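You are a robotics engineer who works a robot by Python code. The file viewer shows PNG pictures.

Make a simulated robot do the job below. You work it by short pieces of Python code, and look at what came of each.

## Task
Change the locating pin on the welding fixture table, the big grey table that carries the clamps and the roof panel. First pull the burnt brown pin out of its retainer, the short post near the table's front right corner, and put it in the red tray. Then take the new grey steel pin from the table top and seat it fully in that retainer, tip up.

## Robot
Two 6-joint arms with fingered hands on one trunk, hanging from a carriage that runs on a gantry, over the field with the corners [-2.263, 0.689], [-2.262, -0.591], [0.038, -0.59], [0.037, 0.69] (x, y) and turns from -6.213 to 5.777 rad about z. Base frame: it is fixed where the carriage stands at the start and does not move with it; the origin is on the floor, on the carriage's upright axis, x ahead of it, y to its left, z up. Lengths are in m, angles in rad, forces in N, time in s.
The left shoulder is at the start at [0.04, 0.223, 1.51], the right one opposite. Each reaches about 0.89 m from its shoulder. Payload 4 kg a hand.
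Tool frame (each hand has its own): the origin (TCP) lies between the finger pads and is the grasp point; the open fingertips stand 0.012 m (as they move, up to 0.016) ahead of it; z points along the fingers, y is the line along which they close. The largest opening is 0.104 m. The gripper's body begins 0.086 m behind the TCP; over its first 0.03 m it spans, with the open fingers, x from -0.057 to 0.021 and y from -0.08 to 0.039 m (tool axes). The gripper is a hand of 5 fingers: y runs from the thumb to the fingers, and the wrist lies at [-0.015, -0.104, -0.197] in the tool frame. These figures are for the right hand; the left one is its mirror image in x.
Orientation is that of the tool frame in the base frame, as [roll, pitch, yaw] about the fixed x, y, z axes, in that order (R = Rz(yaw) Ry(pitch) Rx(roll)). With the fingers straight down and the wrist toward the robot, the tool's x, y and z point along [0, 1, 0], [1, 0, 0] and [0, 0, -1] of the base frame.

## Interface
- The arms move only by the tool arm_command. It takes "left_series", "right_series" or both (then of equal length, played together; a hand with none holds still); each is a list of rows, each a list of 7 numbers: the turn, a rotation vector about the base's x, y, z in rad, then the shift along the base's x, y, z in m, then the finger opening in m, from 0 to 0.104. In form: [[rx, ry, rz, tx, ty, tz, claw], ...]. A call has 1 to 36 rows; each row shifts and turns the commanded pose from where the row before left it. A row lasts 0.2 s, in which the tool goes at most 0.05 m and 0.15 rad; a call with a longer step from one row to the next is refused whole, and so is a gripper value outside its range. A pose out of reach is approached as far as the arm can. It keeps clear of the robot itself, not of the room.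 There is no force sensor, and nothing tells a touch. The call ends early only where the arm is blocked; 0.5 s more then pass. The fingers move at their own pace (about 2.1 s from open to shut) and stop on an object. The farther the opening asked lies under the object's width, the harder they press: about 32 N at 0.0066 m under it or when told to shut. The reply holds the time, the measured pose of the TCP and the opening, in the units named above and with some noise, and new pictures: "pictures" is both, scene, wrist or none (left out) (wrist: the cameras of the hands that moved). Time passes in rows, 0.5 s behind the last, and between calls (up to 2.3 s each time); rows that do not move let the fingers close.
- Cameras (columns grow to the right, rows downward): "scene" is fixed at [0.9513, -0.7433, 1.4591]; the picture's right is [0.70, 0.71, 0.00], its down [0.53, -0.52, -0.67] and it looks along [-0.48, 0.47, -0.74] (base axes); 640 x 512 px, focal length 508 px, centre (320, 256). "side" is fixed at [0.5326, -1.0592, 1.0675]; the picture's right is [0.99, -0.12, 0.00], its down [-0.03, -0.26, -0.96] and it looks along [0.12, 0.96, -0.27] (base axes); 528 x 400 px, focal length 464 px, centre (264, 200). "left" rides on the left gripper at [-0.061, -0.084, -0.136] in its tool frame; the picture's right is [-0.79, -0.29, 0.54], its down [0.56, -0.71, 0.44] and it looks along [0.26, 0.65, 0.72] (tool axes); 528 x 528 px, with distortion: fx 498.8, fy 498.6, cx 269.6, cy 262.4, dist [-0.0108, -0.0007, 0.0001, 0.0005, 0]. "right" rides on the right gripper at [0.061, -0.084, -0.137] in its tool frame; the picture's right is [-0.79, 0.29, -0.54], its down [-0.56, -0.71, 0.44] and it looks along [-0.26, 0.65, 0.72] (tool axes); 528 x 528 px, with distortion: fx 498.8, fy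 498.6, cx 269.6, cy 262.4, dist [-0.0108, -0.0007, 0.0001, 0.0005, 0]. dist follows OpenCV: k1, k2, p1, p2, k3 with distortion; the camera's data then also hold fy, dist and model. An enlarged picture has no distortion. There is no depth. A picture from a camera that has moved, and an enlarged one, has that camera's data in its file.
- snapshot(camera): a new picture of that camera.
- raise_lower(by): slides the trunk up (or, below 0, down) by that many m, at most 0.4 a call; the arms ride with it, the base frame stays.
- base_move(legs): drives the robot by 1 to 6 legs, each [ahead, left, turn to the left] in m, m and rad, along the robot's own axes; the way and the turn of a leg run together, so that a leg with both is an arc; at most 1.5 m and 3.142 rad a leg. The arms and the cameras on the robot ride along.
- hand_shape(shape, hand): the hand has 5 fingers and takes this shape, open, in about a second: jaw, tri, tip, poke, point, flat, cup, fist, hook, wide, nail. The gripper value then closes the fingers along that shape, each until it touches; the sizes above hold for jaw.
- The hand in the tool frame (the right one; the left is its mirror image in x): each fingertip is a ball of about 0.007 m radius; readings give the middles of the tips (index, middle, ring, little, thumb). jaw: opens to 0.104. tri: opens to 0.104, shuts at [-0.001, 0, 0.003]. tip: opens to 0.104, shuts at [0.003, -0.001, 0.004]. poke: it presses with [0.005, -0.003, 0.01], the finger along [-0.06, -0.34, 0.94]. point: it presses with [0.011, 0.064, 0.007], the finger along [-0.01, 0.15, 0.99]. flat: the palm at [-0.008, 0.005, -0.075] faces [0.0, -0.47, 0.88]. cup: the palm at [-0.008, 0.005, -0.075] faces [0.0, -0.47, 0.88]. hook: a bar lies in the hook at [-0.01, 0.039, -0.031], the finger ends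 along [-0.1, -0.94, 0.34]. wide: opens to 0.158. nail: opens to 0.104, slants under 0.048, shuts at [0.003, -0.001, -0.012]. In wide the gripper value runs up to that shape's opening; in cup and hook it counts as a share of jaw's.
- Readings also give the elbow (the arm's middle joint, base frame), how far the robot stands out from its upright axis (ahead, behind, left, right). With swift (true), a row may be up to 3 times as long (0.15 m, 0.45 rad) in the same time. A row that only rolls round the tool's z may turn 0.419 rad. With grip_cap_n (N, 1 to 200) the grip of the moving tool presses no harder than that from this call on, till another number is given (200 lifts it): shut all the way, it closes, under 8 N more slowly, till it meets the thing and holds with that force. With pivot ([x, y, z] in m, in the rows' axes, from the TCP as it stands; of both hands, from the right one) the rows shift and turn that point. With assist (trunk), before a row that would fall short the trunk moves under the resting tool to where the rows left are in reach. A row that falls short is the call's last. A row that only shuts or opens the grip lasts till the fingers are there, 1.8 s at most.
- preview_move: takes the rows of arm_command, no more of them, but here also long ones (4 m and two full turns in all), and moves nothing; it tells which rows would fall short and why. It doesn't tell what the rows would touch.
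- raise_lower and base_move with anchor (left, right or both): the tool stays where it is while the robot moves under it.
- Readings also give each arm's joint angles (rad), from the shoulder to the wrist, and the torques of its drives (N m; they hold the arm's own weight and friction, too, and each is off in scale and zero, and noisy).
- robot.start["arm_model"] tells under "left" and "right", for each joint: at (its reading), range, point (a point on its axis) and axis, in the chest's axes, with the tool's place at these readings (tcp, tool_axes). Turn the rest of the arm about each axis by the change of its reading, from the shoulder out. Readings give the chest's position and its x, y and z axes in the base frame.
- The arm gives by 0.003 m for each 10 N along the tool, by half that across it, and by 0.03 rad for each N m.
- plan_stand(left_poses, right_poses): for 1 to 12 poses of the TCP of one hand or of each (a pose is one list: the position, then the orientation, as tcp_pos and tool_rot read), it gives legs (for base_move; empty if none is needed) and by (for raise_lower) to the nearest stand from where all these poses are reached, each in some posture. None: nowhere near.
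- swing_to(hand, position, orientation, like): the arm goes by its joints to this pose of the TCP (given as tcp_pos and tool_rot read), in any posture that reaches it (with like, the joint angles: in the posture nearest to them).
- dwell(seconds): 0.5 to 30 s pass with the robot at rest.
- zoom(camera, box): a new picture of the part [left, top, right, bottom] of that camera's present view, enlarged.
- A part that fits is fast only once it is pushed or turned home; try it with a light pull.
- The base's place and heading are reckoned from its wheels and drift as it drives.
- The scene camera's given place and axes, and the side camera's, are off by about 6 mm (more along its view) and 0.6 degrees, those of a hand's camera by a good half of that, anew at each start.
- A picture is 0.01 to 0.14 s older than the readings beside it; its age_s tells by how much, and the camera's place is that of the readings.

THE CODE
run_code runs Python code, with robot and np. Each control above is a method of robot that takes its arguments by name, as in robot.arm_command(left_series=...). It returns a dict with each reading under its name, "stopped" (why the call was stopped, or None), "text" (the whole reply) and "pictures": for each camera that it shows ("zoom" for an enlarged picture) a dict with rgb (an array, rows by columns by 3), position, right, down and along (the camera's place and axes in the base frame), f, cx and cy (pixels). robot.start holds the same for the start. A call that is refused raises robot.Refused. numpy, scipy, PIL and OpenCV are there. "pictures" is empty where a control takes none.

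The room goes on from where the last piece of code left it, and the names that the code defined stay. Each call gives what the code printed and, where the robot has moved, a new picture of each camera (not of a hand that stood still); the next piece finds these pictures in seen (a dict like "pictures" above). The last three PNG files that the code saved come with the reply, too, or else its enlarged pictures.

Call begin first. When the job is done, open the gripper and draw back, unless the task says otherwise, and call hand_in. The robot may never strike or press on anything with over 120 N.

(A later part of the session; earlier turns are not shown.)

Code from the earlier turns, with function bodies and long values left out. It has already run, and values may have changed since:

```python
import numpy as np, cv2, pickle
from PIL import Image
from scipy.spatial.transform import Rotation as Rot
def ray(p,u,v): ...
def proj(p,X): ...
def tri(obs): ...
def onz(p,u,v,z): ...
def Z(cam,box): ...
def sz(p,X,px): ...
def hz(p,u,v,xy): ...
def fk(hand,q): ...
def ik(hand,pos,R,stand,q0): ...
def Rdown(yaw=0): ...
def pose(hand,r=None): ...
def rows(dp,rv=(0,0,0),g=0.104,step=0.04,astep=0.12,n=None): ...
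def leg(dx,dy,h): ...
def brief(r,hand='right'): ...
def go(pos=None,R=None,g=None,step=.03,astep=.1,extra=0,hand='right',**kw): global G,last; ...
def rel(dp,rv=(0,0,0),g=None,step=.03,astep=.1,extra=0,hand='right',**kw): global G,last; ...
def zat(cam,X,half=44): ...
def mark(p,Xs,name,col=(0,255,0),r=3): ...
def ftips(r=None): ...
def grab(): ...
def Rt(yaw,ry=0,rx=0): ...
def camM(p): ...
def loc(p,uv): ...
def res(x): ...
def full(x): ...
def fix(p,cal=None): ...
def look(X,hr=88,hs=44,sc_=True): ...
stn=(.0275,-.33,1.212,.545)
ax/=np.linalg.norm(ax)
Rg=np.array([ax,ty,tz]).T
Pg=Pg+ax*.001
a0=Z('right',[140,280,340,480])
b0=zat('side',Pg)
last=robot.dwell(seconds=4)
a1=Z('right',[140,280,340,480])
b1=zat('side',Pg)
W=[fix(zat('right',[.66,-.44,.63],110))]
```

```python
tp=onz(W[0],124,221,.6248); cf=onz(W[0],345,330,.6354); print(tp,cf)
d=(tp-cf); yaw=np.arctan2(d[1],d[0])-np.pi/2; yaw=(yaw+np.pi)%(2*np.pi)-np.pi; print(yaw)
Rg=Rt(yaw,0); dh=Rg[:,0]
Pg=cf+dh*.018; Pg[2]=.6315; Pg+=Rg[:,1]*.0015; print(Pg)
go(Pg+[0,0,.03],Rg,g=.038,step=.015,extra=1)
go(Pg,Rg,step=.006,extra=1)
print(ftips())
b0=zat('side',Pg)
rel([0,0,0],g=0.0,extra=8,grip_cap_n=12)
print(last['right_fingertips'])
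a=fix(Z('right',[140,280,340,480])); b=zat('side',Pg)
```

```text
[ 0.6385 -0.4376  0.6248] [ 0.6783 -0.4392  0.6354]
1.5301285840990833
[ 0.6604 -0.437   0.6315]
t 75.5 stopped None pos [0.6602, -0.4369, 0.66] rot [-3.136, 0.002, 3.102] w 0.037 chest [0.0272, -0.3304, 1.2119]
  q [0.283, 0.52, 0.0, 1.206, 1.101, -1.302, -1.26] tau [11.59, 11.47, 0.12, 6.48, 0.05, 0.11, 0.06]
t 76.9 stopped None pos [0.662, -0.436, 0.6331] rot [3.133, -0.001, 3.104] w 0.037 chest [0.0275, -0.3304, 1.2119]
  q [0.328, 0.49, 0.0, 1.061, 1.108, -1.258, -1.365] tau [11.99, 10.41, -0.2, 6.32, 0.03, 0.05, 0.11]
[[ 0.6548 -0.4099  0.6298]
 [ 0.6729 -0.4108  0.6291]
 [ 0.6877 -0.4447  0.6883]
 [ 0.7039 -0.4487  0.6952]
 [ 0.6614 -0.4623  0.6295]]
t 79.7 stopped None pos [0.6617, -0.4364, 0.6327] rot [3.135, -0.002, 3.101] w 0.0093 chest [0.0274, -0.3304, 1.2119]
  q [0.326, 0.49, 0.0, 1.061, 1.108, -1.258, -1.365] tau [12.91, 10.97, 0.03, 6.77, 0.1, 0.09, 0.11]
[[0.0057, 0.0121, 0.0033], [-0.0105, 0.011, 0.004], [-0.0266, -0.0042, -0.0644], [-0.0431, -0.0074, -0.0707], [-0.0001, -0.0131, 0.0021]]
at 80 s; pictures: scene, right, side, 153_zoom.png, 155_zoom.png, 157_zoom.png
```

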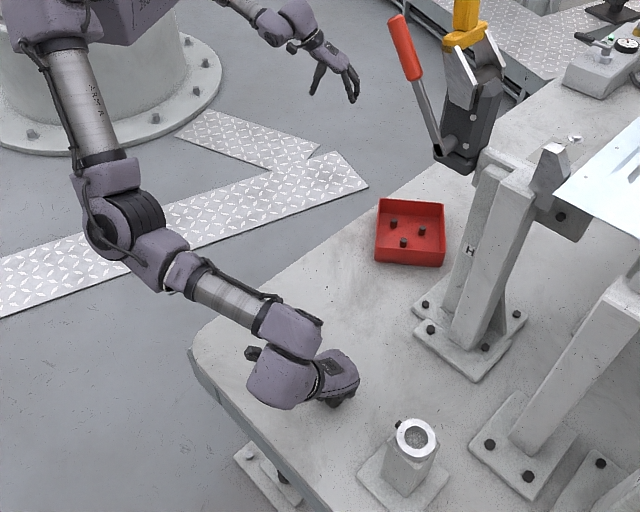

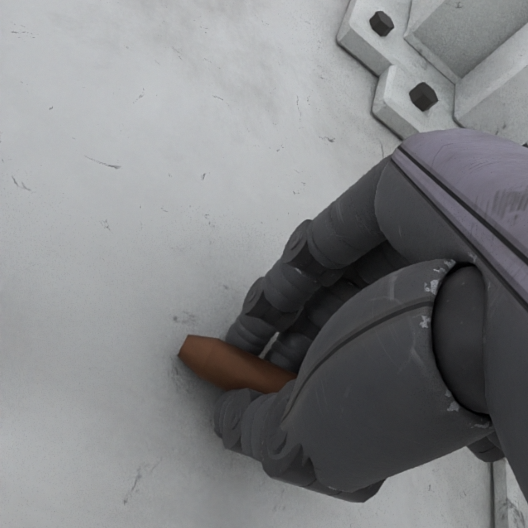

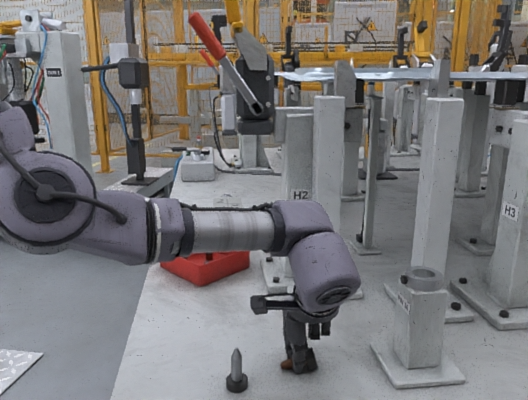

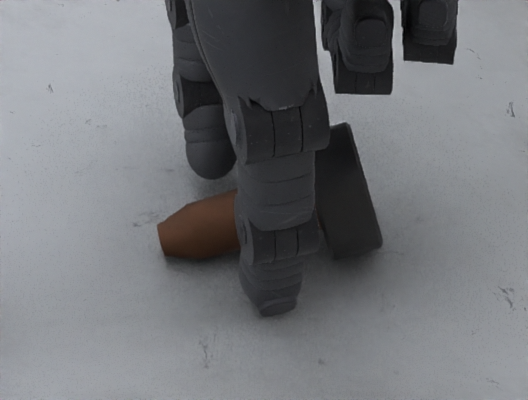

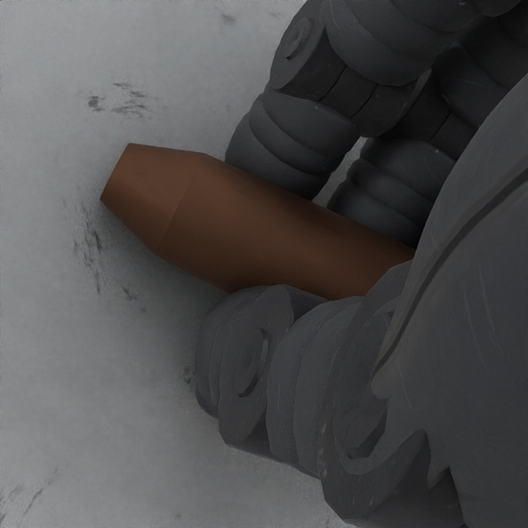

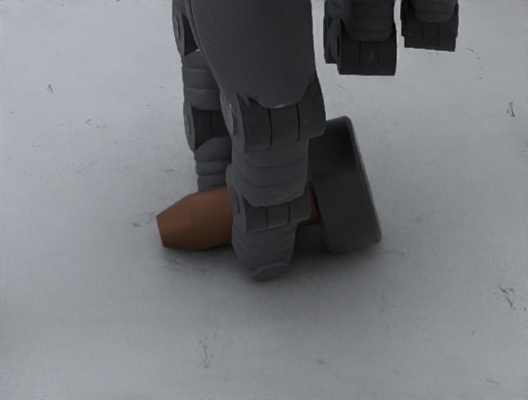

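```python
rel([0,0,.012],step=.003,extra=1)
a0=Z('right',[140,280,340,480]); b0=zat('side',Pg); print(last['right_fingertips'])
last=robot.dwell(seconds=5); brief(last); print(last['right_fingertips'])
a1=Z('right',[140,280,340,480]); b1=zat('side',Pg)
Image.fromarray(np.hstack([a0['rgb'],a1['rgb']])).save('a.png'); Image.fromarray(np.hstack([b0['rgb'],b1['rgb']])).save('b.png')
```

```text
t 81.0 stopped None pos [0.6597, -0.4362, 0.6464] rot [3.135, -0.002, 3.101] w 0.0093 chest [0.0273, -0.3304, 1.2119]
  q [0.302, 0.506, 0.0, 1.129, 1.114, -1.278, -1.318] tau [13.46, 11.13, -0.4, 6.65, 0.18, 0.05, 0.05]
[[0.0062, 0.0123, 0.0035], [-0.0105, 0.011, 0.004], [-0.0266, -0.0042, -0.0644], [-0.0431, -0.0074, -0.0707], [-0.0001, -0.0131, 0.0021]]
t 86.0 stopped None pos [0.66, -0.436, 0.6466] rot [3.135, -0.002, 3.101] w 0.0093 chest [0.0274, -0.3304, 1.2119]
  q [0.304, 0.506, 0.0, 1.129, 1.114, -1.278, -1.319] tau [12.78, 10.98, 0.05, 6.54, 0.14, 0.05, 0.1]
[[0.0062, 0.0123, 0.0035], [-0.0105, 0.011, 0.004], [-0.0266, -0.0042, -0.0644], [-0.0431, -0.0074, -0.0707], [-0.0001, -0.0131, 0.0021]]
at 86 s; pictures: scene, right, side, a.png, b.png
```

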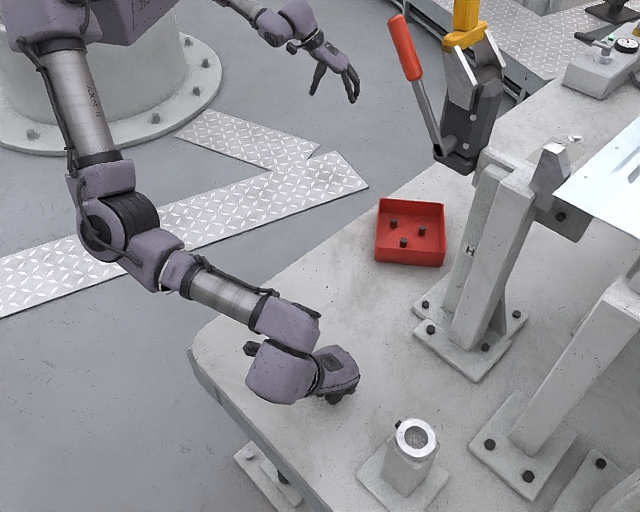

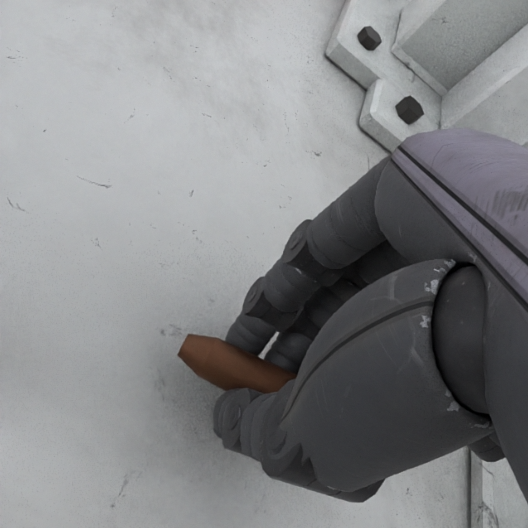

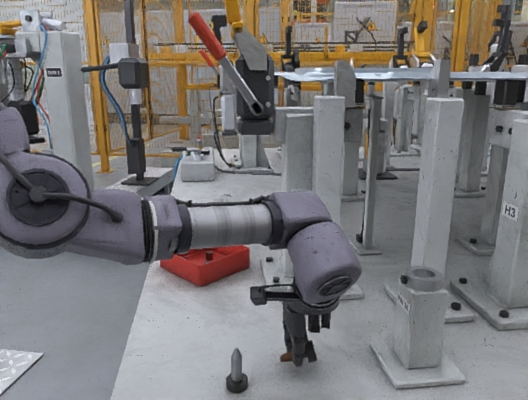

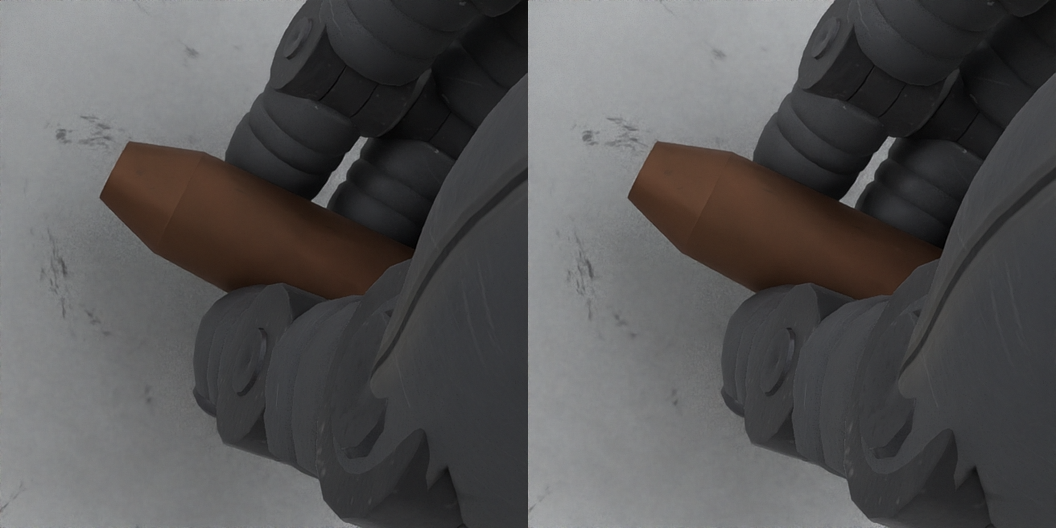

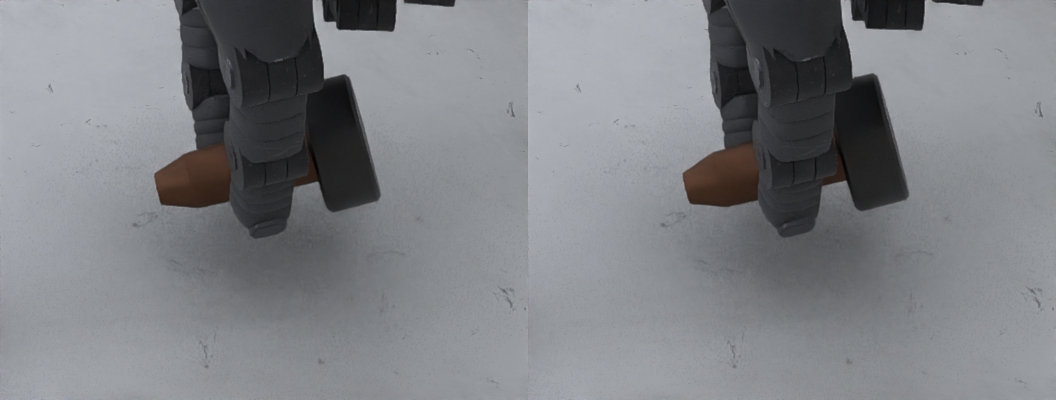

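```python
qr=last['right_joint angles']
for X,yw in [([.64,-.36,.65],1.2),([.555,-.33,.65],.66)]:
    q,e,pts=ik('right',X,Rt(yw),stn,qr); print(X,q.round(2),round(e,4),'elbow',pts[3].round(2),'wrist',pts[5].round(2))
go([.64,-.36,.65],Rt(1.2),step=.01,astep=.05,extra=1)
assert last['right_grip_width']>.007
go([.555,-.33,.65],Rt(.66),step=.01,astep=.05,extra=1)
a1=Z('right',[140,280,340,480]); b1=zat('side',pose('right')[0])
```

```text
[0.64, -0.36, 0.65] [ 0.18  0.33  0.    1.4   0.78 -1.11 -0.81] 0.0 elbow [ 0.31 -0.55  0.9 ] wrist [ 0.62 -0.46  0.85]
[0.555, -0.33, 0.65] [-0.09  0.05  0.    1.71  0.12 -0.98 -0.13] 0.0 elbow [ 0.18 -0.51  0.87] wrist [ 0.48 -0.41  0.85]
t 88.1 stopped None pos [0.6416, -0.3611, 0.651] rot [-3.137, 0.0, 2.774] w 0.0088 chest [0.0275, -0.3306, 1.2119]
  q [0.187, 0.333, 0.0, 1.396, 0.778, -1.121, -0.817] tau [11.61, 7.87, 0.12, 7.62, -0.15, 0.38, 0.03]
t 90.6 stopped None pos [0.5543, -0.329, 0.648] rot [-3.142, 0.003, 2.228] w 0.0088 chest [0.0271, -0.3302, 1.2119]
  q [-0.094, 0.04, 0.0, 1.71, 0.113, -0.974, -0.129] tau [7.81, 2.44, -0.07, 7.85, -0.86, 0.89, 0.09]
at 91 s; pictures: scene, right, side, 170_zoom.png, 172_zoom.png
```

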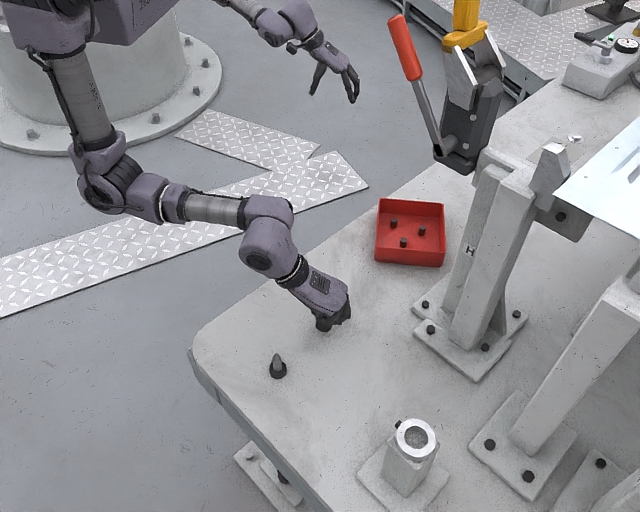

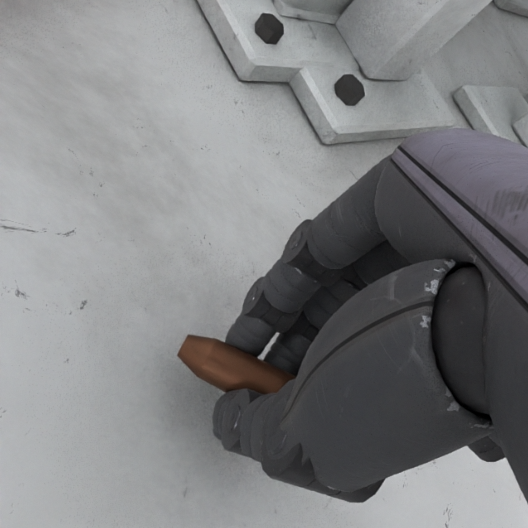

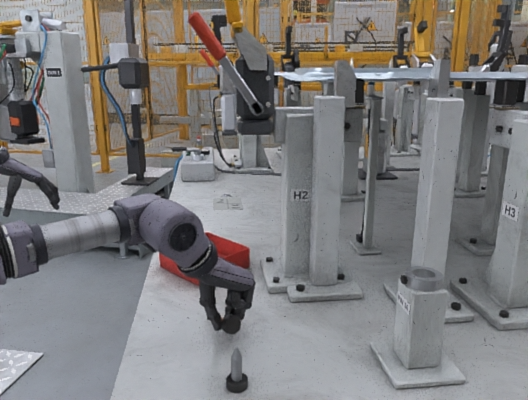

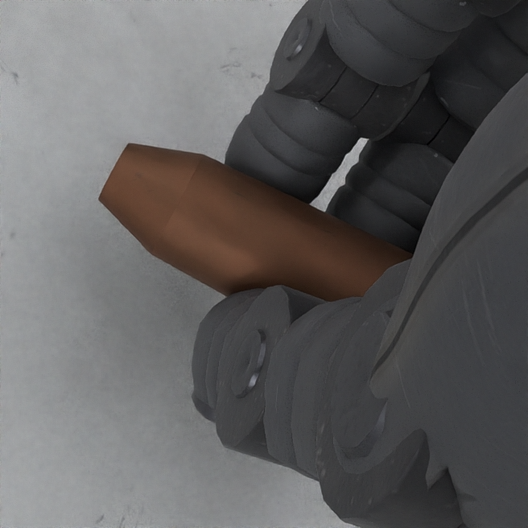

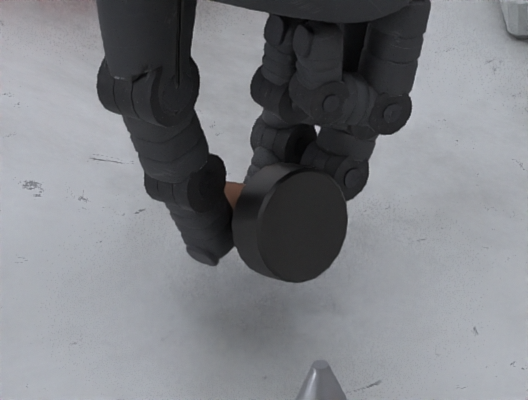

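```python
qr=last['right_joint angles']
for by in [-.2,-.1,-.04]:
  for X,R in [([.555,-.33,.65],Rt(.66)),([.555,-.2,.70],Rt(.66)),([.555,-.03,.70],Rt(.66)),([.555,-.03,.635],Rt(.66))]:
    q,e,pts=ik('right',X,R,(0.0,by,1.212,.545),qr); print(by,X,q.round(2),round(e,4),'elbow',pts[3].round(2),'wrist',pts[5].round(2))
last=robot.base_move(legs=[leg(-.025,.25,.545)],anchor='right'); brief(last); print(last['robot x, y, heading'],last['left_tcp_pos'])
```

```text
-0.2 [0.555, -0.33, 0.65] [-0.24  0.45  0.    1.74  0.47 -0.84 -0.06] 0.0 elbow [ 0.19 -0.52  0.9 ] wrist [ 0.48 -0.41  0.85]
-0.2 [0.555, -0.2, 0.7] [-0.02  0.1   0.    1.8   0.16 -1.13 -0.1 ] 0.0 elbow [ 0.19 -0.39  0.87] wrist [ 0.48 -0.28  0.9 ]
-0.2 [0.555, -0.03, 0.7] [ 0.24 -0.28  0.    1.43 -0.22 -1.03 -0.09] 0.0 elbow [ 0.19 -0.23  0.9 ] wrist [ 0.48 -0.11  0.9 ]
-0.2 [0.555, -0.03, 0.635] [ 0.25 -0.24  0.    1.2  -0.21 -0.82 -0.04] 0.0 elbow [ 0.2  -0.24  0.9 ] wrist [ 0.48 -0.11  0.83]
-0.1 [0.555, -0.33, 0.65] [-0.43  0.75  0.    1.71  0.73 -0.6  -0.03] 0.0 elbow [ 0.2  -0.51  0.97] wrist [ 0.48 -0.41  0.85]
-0.1 [0.555, -0.2, 0.7] [-0.21  0.43  0.    1.89  0.41 -1.    0.02] 0.0 elbow [ 0.19 -0.41  0.9 ] wrist [ 0.48 -0.28  0.9 ]
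-0.1 [0.555, -0.03, 0.7] [ 0.09 -0.09  0.    1.68 -0.01 -1.12 -0.14] 0.0 elbow [ 0.18 -0.21  0.87] wrist [ 0.48 -0.11  0.9 ]
-0.1 [0.555, -0.03, 0.635] [ 0.09 -0.08  0.    1.47  0.01 -0.91 -0.14] 0.0 elbow [ 0.19 -0.22  0.87] wrist [ 0.48 -0.11  0.83]
-0.04 [0.555, -0.33, 0.65] [-0.54  0.91  0.    1.64  0.95 -0.43 -0.1 ] 0.0 elbow [ 0.22 -0.49  1.02] wrist [ 0.48 -0.41  0.85]
-0.04 [0.555, -0.2, 0.7] [-0.35  0.66  0.    1.9   0.55 -0.84  0.11] 0.0 elbow [ 0.2  -0.42  0.95] wrist [ 0.48 -0.28  0.9 ]
-0.04 [0.555, -0.03, 0.7] [-0.01  0.07  0.    1.78  0.14 -1.13 -0.11] 0.0 elbow [ 0.19 -0.22  0.87] wrist [ 0.48 -0.11  0.9 ]
-0.04 [0.555, -0.03, 0.635] [-0.    0.06  0.    1.57  0.14 -0.93 -0.14] 0.0 elbow [ 0.18 -0.21  0.87] wrist [ 0.48 -0.11  0.83]
t 96.4 stopped None pos [0.5528, -0.3294, 0.648] rot [-3.142, 0.005, 2.23] w 0.0078 chest [0.0006, -0.08, 1.2111]
  q [-0.476, 0.796, 0.0, 1.693, 0.77, -0.538, -0.03] tau [3.2, 13.09, -0.23, 4.73, -0.78, 0.68, 0.09]
[0.0004, -0.0798, 0.54] [0.0485, 0.4173, 0.7198]
at 96 s; pictures: scene, left, side
```

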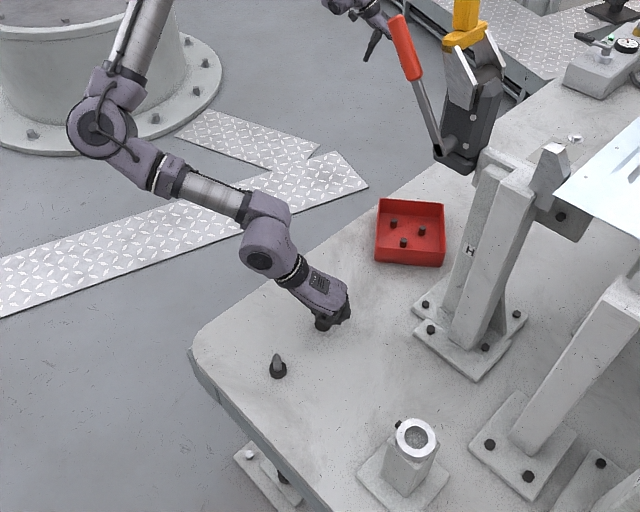

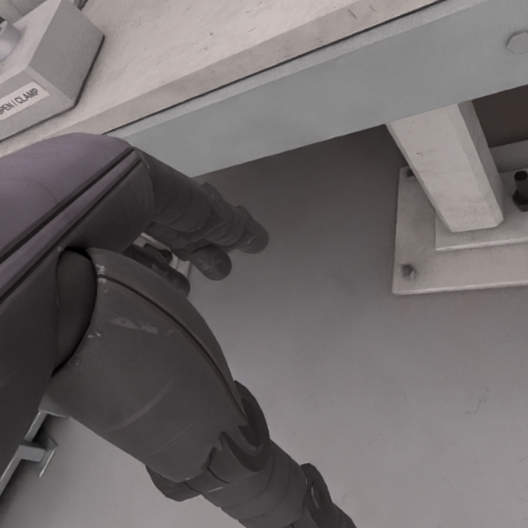

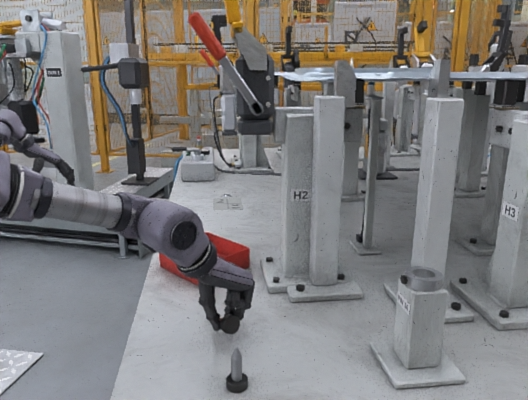

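```python
go([.553,-.19,.652],Rt(.66),step=.012,extra=1); print(last['right_fingertips'])
a1=Z('right',[140,280,340,480]); b1=zat('side',pose('right')[0])
```

```text
t 99.4 stopped None pos [0.5538, -0.1916, 0.6532] rot [-3.141, -0.006, 2.232] w 0.0083 chest [0.0003, -0.08, 1.2111]
  q [-0.215, 0.396, 0.0, 1.752, 0.424, -0.881, -0.058] tau [5.21, 8.47, -0.16, 7.98, -0.73, 0.89, 0.08]
[[0.0062, 0.0102, 0.004], [-0.0099, 0.0108, 0.0026], [-0.0268, -0.0045, -0.0648], [-0.0431, -0.0074, -0.0707], [0.0005, -0.0131, 0.0025]]
at 99 s; pictures: scene, right, side, 177_zoom.png, 179_zoom.png
```

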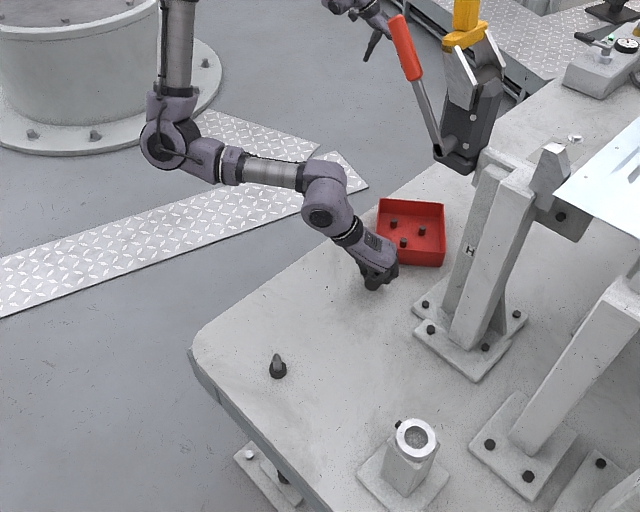

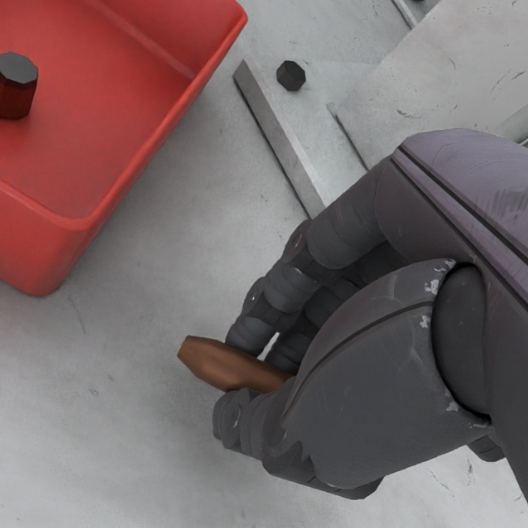

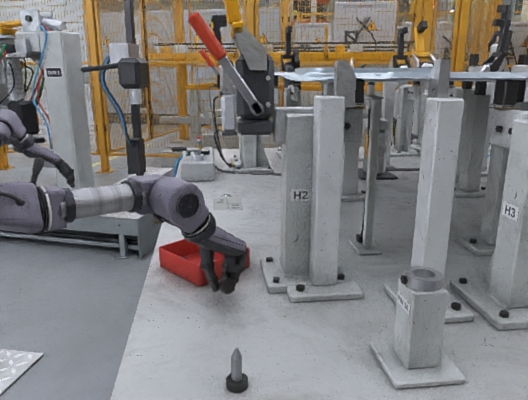

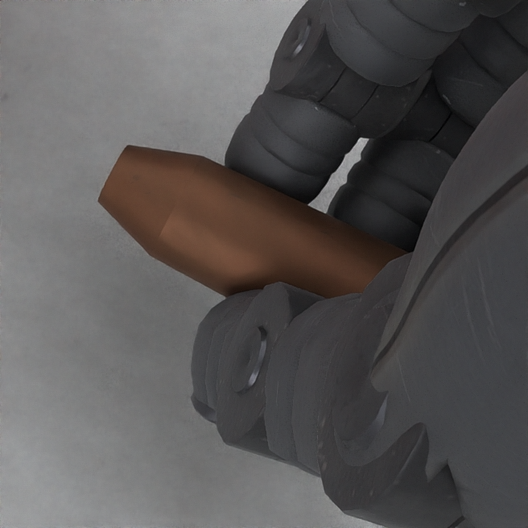

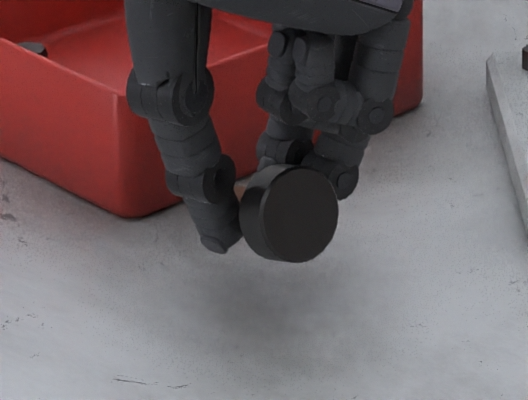

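```python
T1=fix(seen['right'])
print(onz(T1,86,223,.67),onz(T1,245,17,.67),onz(T1,17,68,.643))
go([.553,-.17,.70],Rt(.66),step=.01)
go([.550,-.045,.70],Rt(.66),step=.012,extra=1)
T2=fix(robot.snapshot(camera='right')['pictures']['right'])
b=Z('side',[150,150,310,290]); c=Z('scene',[340,150,500,290])
```

```text
[ 0.5138 -0.1334  0.67  ] [ 0.6225 -0.0471  0.67  ] [ 0.5265 -0.0561  0.643 ]
t 101.0 stopped None pos [0.5516, -0.1702, 0.6974] rot [-3.14, 0.005, 2.229] w 0.0083 chest [0.0003, -0.0798, 1.2111]
  q [-0.201, 0.384, 0.0, 1.892, 0.367, -1.025, 0.007] tau [6.37, 7.82, -0.45, 7.3, -0.8, 0.83, 0.05]
t 103.8 stopped None pos [0.5508, -0.0432, 0.7] rot [-3.14, 0.005, 2.229] w 0.008 chest [0.0004, -0.08, 1.2111]
  q [0.026, -0.017, 0.0, 1.754, 0.054, -1.14, -0.127] tau [9.53, 1.71, -0.16, 8.27, -0.72, 0.88, 0.05]
at 104 s; pictures: scene, right, side, 184_zoom.png, 185_zoom.png
```

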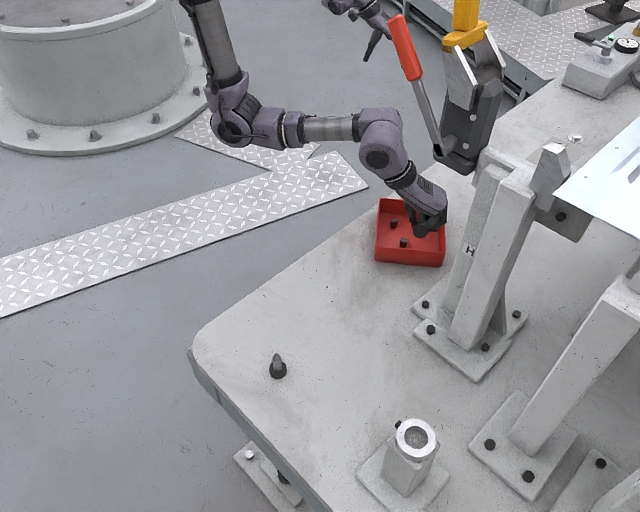

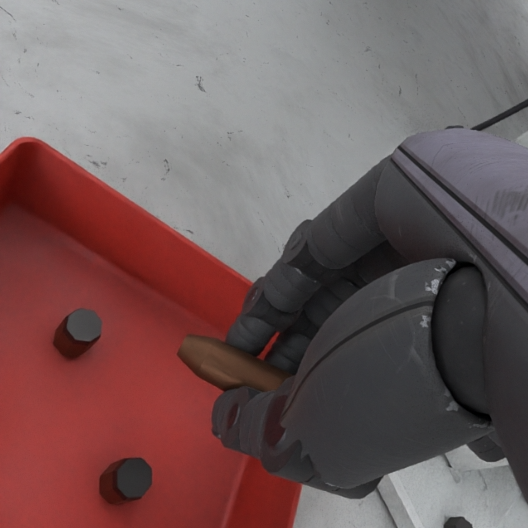

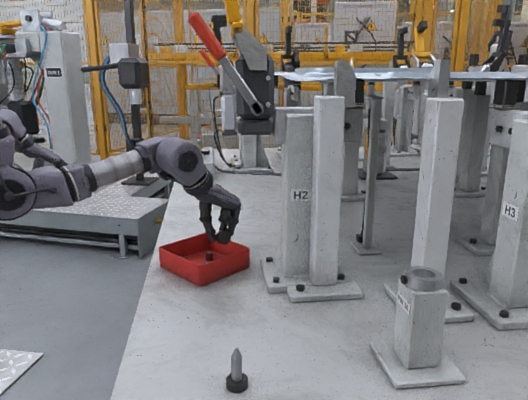

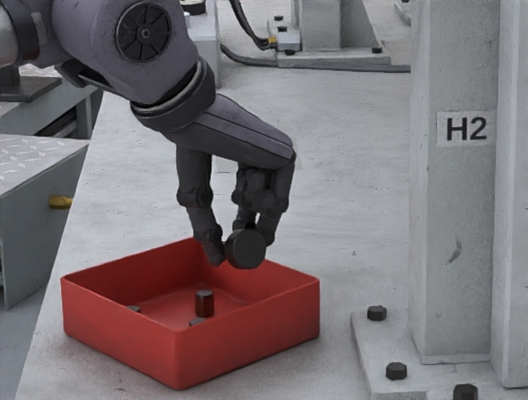

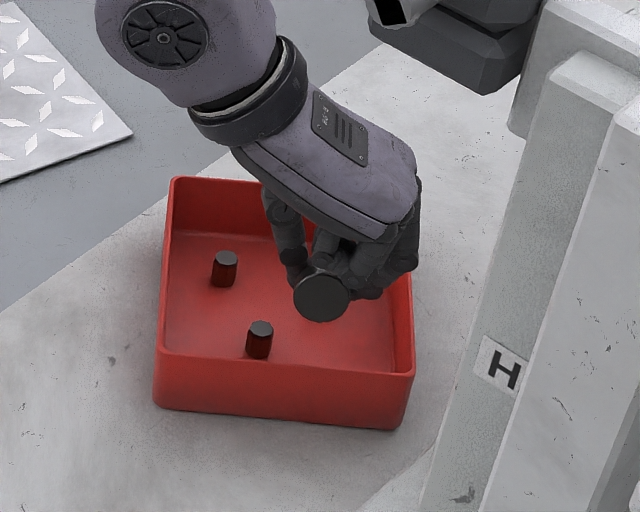

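```python
c3,e=tri([(T1,17,68),(T2,133,477)]); print(c3,e)
zc=c3[2]
c2=onz(T2,84,324,zc); Bc=onz(T2,27,136,.67); w1=onz(T2,250,283,.67); w2=onz(T2,297,505,.67); fl=onz(T2,240,480,.623)
Cc=onz(T1,245,17,.67); Dc=onz(T1,86,223,.67)
p,R=pose('right')
for n,X in dict(c2=c2,c3=c3,B=Bc,w1=w1,w2=w2,C=Cc,D=Dc,fl=fl).items(): print(n,X,R.T@(X-p))
```

```text
[ 0.5263 -0.0553  0.642 ] [0.0005606088134981262, 0.0005606088134980292]
c2 [0.5309 0.006  0.642 ] [0.0514 0.0145 0.0577]
c3 [ 0.5263 -0.0553  0.642 ] [ 0.0057 -0.0267  0.058 ]
B [0.5274 0.0761 0.67  ] [0.1089 0.0545 0.0294]
w1 [ 0.5943 -0.0057  0.67  ] [0.0032 0.0574 0.0299]
w2 [ 0.5669 -0.0914  0.67  ] [-0.0479 -0.0167  0.0303]
C [ 0.6225 -0.0471  0.67  ] [-0.0468  0.0543  0.0301]
D [ 0.5138 -0.1334  0.67  ] [-0.0486 -0.0844  0.0304]
fl [ 0.5764 -0.081   0.623 ] [-0.0452 -0.0027  0.0772]
at 104 s; pictures: none, as the robot has not moved
```

```python
def seg(a,b,r,n=6): return [(np.array(a)+(np.array(b)-a)*t,r) for t in np.linspace(0,1,n)]
def model(op):
    m=[]
    for fx in (.0065,-.010):
        m+=seg([fx,.011+op,.004],[fx,.025+op*.85,-.006],.008)+seg([fx*1.1,.025+op*.85,-.006],[fx*1.15,.035+op*.5,-.032],.0095)+seg([fx*1.15,.035+op*.5,-.032],[fx*1.15,.03,-.07],.01)
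    m+=seg([0,-.013-op,.003],[0,-.023-op*.85,-.017],.0085)+seg([0,-.023-op*.85,-.017],[0,-.033-op*.5,-.052],.011)
    m+=seg([-.027,-.004,-.055],[-.03,.02,-.04],.009)+seg([-.043,-.008,-.06],[-.05,.015,-.048],.009)
    return m
pa=np.array([.968,0,.25]); pc=np.array([-.0175,0,-.004])
pin=seg(pc,pc+pa*.036,.008)
for s in (-.002,-.012):
    for t in np.linspace(0,2*np.pi,16,endpoint=False): pin.append((pc+pa*s+.014*(np.cos(t)*np.array([0,1,0])+np.sin(t)*np.array([-.25,0,.968])),.002))
MM=model(.006)+model(0)+pin; MP=np.array([m[0] for m in MM]); MR=np.array([m[1] for m in MM])
uB=np.array([w1[0]-Bc[0],w1[1]-Bc[1]]); uB/=np.linalg.norm(uB); nB=np.array([-uB[1],uB[0]])  # outward of wall BC
c1=np.array([.4605,-.0164,0])+ (c3-np.array([.5205,-.0555,0]))
def clear(x,y,yaw,lean,z=.637):
    R=Rdown(yaw)@Rot.from_euler('x',lean).as_matrix(); Pp=MP@R.T+[x,y,z]; out=[]
    for c in (c1,c2,c3):
        dh=np.maximum(np.hypot(Pp[:,0]-c[0],Pp[:,1]-c[1])-.008,0); dz=np.maximum(Pp[:,2]-.642,0); out.append((np.hypot(dh,dz)-MR).min())
    for n,o in ((nB,Cc[:2]),(uB,Cc[:2]),(-nB,Dc[:2])):
        dh=np.maximum(-(Pp[:,:2]-o)@n-.002,0); dz=np.maximum(Pp[:,2]-.67,0); out.append((np.hypot(dh,dz)-MR).min())
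    return np.array(out)
print(nB,uB,(Rdown(0)@Rot.from_euler('x',-.3).as_matrix())[:,2])
for lean in [0,-.2,-.35]:
  for yaw in [-.3,0,.2,.4,.66,.9,1.2]:
    best=max(((clear(x,y,yaw,lean).min(),x,y) for x in np.arange(.53,.59,.002) for y in np.arange(-.07,0,.002)))
    print(lean,yaw,np.round(best,4),clear(best[1],best[2],yaw,lean).round(3))
```

```text
[0.7743 0.6328] [ 0.6328 -0.7743] [ 0.2955 -0.     -0.9553]
0 -0.3 [ 0.0008  0.558  -0.034 ] [0.048 0.016 0.001 0.002 0.001 0.052]
0 0 [ 0.0014  0.552  -0.036 ] [0.043 0.016 0.002 0.001 0.006 0.053]
0 0.2 [ 0.0002  0.548  -0.034 ] [0.041 0.011 0.    0.    0.007 0.047]
0 0.4 [ 0.0005  0.542  -0.03  ] [0.038 0.004 0.001 0.001 0.009 0.043]
0 0.66 [ 0.0012  0.534  -0.024 ] [0.035 0.002 0.001 0.004 0.017 0.039]
0 0.9 [ 0.0026  0.554  -0.052 ] [0.062 0.03  0.003 0.005 0.003 0.037]
0 1.2 [ 0.0022  0.552  -0.046 ] [0.057 0.016 0.002 0.003 0.008 0.043]
-0.2 -0.3 [ 0.0033  0.562  -0.036 ] [0.045 0.015 0.003 0.005 0.004 0.047]
-0.2 0 [ 0.0036  0.554  -0.032 ] [0.038 0.016 0.004 0.004 0.011 0.047]
-0.2 0.2 [ 0.0027  0.55   -0.03  ] [0.037 0.009 0.003 0.003 0.011 0.041]
-0.2 0.4 [ 0.0019  0.546  -0.026 ] [0.036 0.002 0.002 0.003 0.013 0.037]
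-0.2 0.66 [ 0.0006  0.534  -0.024 ] [0.032 0.001 0.001 0.012 0.019 0.028]
-0.2 0.9 [ 0.0032  0.558  -0.048 ] [0.065 0.029 0.003 0.007 0.003 0.032]
-0.2 1.2 [ 0.0059  0.556  -0.044 ] [0.061 0.019 0.007 0.006 0.008 0.038]
-0.35 -0.3 [ 0.0047  0.566  -0.036 ] [0.042 0.013 0.006 0.005 0.005 0.044]
-0.35 0 [ 0.0044  0.556  -0.032 ] [0.034 0.018 0.004 0.006 0.014 0.041]
-0.35 0.2 [ 0.0036  0.55   -0.026 ] [0.031 0.007 0.004 0.005 0.015 0.037]
-0.35 0.4 [ 0.0015  0.55   -0.022 ] [0.034 0.002 0.003 0.002 0.015 0.036]
-0.35 0.66 [ 0.0002  0.55   -0.058 ] [0.063 0.034 0.    0.025 0.001 0.011]
-0.35 0.9 [ 0.0028  0.564  -0.044 ] [0.071 0.027 0.004 0.004 0.003 0.032]
-0.35 1.2 [ 0.0063  0.558  -0.042 ] [0.062 0.021 0.006 0.007 0.007 0.034]
at 104 s; pictures: none, as the robot has not moved
```

```python
Rp=Rdown(1.2)@Rot.from_euler('x',-.22).as_matrix()
qr=last['right_joint angles']
for X in ([.556,-.044,.69],[.556,-.044,.637]):
    q,e,pts=ik('right',X,Rp,(0.0,-.08,1.212,.545),qr); print(X,q.round(2),round(e,4),'elbow',pts[3].round(2),'wrist',pts[5].round(2))
go([.556,-.044,.69],Rp,step=.01,astep=.05,extra=1)
go([.556,-.044,.662],Rp,step=.007,extra=1)
T3=fix(robot.snapshot(camera='right')['pictures']['right']); mark(T3,[c2,c3,Bc,Cc,w1,w2],'a.png')
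b=Z('side',[150,130,310,290]); c=Z('scene',[340,150,500,290])
Image.fromarray(b['rgb']).save('b.png');Image.fromarray(c['rgb']).save('c.png')
```

```text
[0.556, -0.044, 0.69] [ 0.    0.25  0.    1.71  0.8  -1.02 -0.74] 0.0 elbow [ 0.22 -0.31  0.88] wrist [ 0.52 -0.18  0.86]
[0.556, -0.044, 0.637] [ 0.03  0.22  0.    1.53  0.85 -0.92 -0.89] 0.0 elbow [ 0.22 -0.29  0.88] wrist [ 0.52 -0.18  0.81]
t 106.6 stopped None pos [0.5565, -0.043, 0.6906] rot [2.92, -0.002, 2.769] w 0.0089 chest [0.0003, -0.0797, 1.2111]
  q [0.002, 0.251, 0.0, 1.716, 0.799, -1.018, -0.737] tau [9.41, 5.8, -0.24, 8.31, -0.19, 0.72, 0.13]
t 107.9 stopped None pos [0.5554, -0.046, 0.663] rot [2.918, -0.003, 2.778] w 0.0089 chest [0.0004, -0.0798, 1.2111]
  q [0.01, 0.241, 0.0, 1.621, 0.838, -0.967, -0.822] tau [9.84, 5.81, -0.17, 7.75, -0.01, 0.72, 0.09]
at 108 s; pictures: scene, right, side, a.png, b.png, c.png
```

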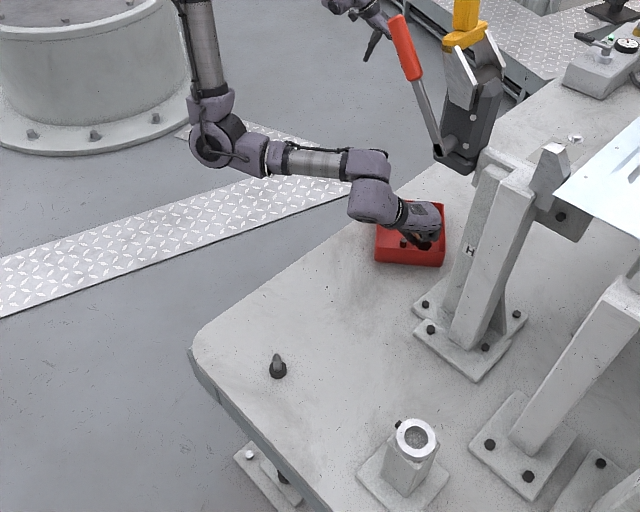

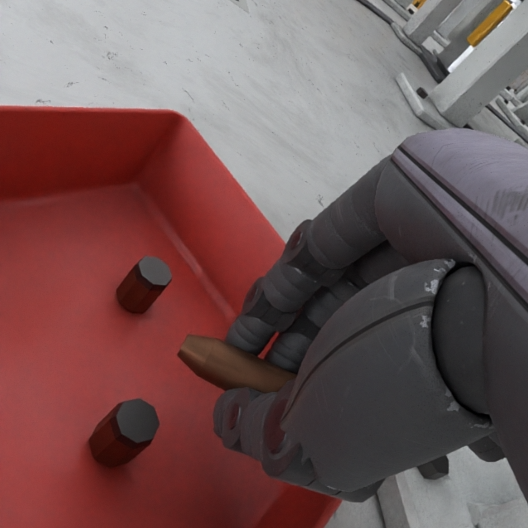

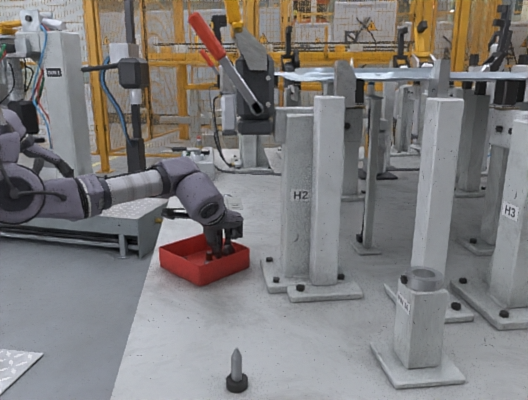

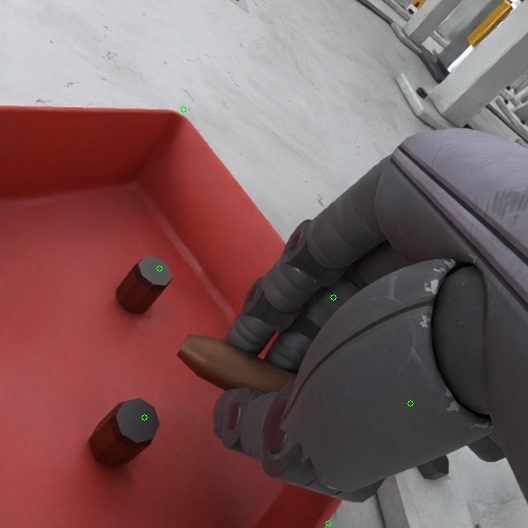

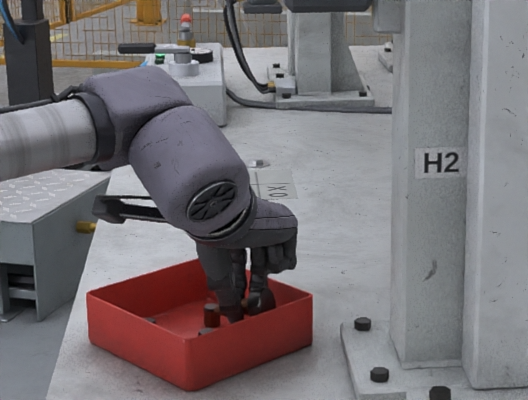

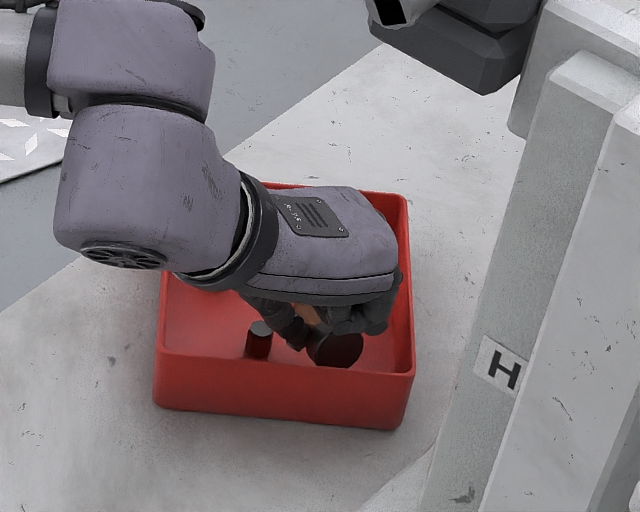

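```python
go([.555,-.0445,.636],Rp,step=.004,extra=1)
a0=robot.snapshot(camera='right')['pictures']['right']; Image.fromarray(a0['rgb']).save('a.png')
rel([0,0,0],g=.024,extra=3)
a0=robot.snapshot(camera='right')['pictures']['right']; Image.fromarray(a0['rgb']).save('b.png')
c=Z('scene',[340,150,500,290]);Image.fromarray(c['rgb']).save('c.png')
```

```text
t 109.6 stopped None pos [0.5556, -0.0461, 0.6391] rot [2.92, -0.001, 2.769] w 0.0091 chest [0.0007, -0.0804, 1.2114]
  q [0.024, 0.22, 0.0, 1.539, 0.848, -0.92, -0.878] tau [6.95, 3.75, 0.04, 5.31, -0.32, 0.16, -0.08]
t 111.7 stopped None pos [0.558, -0.0416, 0.6401] rot [2.918, 0.0, 2.768] w 0.0263 chest [0.0016, -0.0791, 1.2118]
  q [0.03, 0.216, 0.0, 1.539, 0.843, -0.922, -0.876] tau [3.79, 5.6, -0.17, 3.14, -1.13, -0.59, -0.14]
at 112 s; pictures: scene, right, side, a.png, b.png, c.png
```

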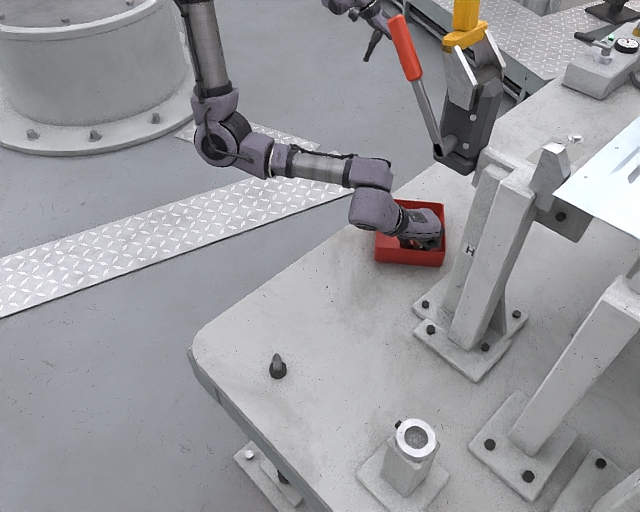

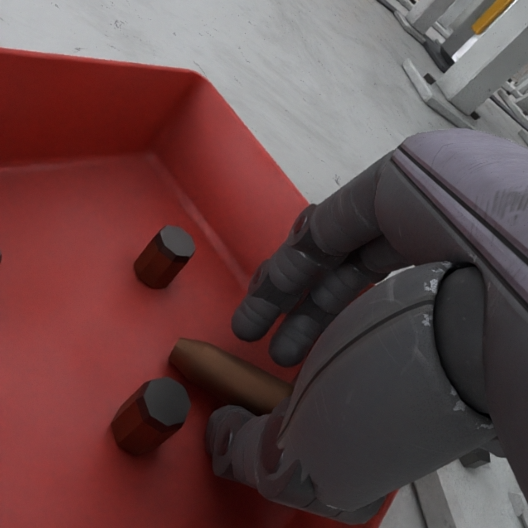

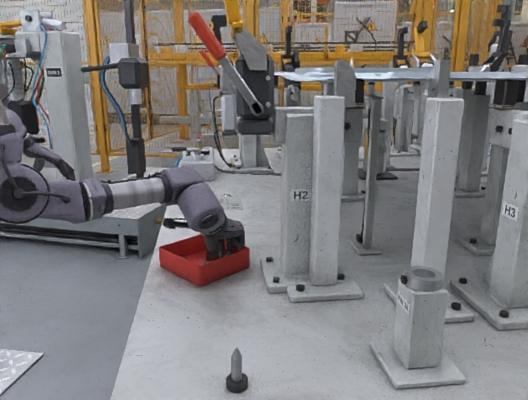

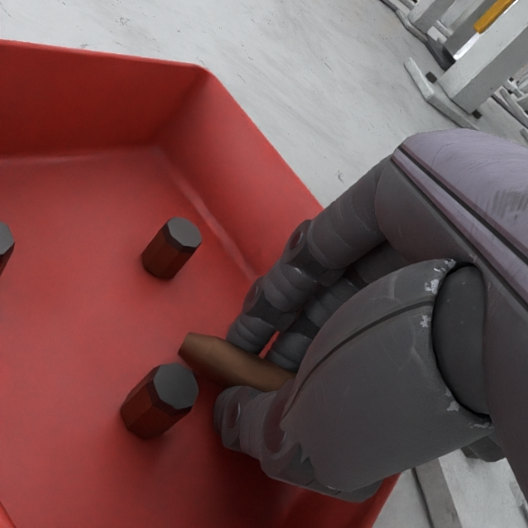

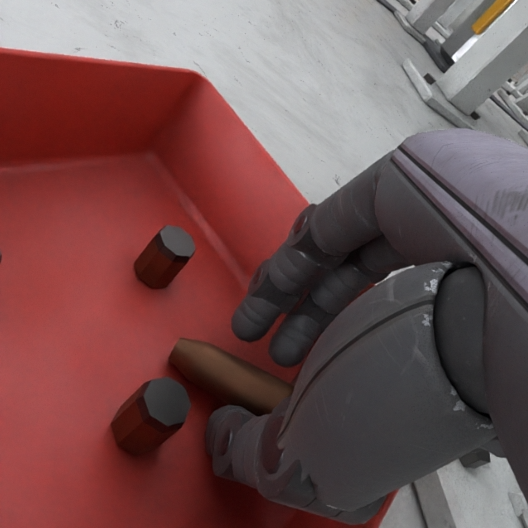

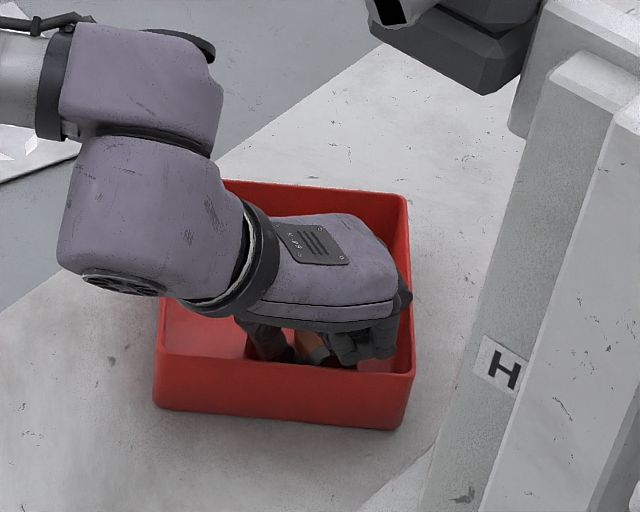

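```python
rel([0,0,.012],step=.004)
rel([0,0,.045],step=.012,extra=1)
a0=robot.snapshot(camera='right')['pictures']['right']; Image.fromarray(a0['rgb']).save('a.png')
go([.53,-.22,.70],Rt(.6),step=.025)
c=Z('scene',[355,180,475,276]);Image.fromarray(c['rgb']).save('c.png')
```

```text
t 112.8 stopped None pos [0.5543, -0.0442, 0.6468] rot [2.922, -0.003, 2.77] w 0.0256 chest [-0.0002, -0.0805, 1.2124]
  q [0.016, 0.223, 0.0, 1.573, 0.834, -0.937, -0.852] tau [8.51, 5.66, -0.3, 7.38, 0.01, 0.47, 0.03]
t 114.1 stopped None pos [0.5542, -0.047, 0.6923] rot [2.924, -0.003, 2.77] w 0.0256 chest [-0.0003, -0.0805, 1.2124]
  q [-0.003, 0.251, 0.0, 1.726, 0.794, -1.023, -0.73] tau [8.48, 5.41, -0.38, 7.19, -0.05, 0.57, 0.07]
t 116.1 stopped None pos [0.5299, -0.2163, 0.7021] rot [3.14, 0.003, 2.171] w 0.0256 chest [-0.0002, -0.0806, 1.2124]
  q [-0.37, 0.529, 0.0, 1.972, 0.379, -0.915, 0.182] tau [2.91, 8.55, 0.18, 6.47, -0.77, 0.59, 0.03]
at 116 s; pictures: scene, right, side, a.png, c.png
```

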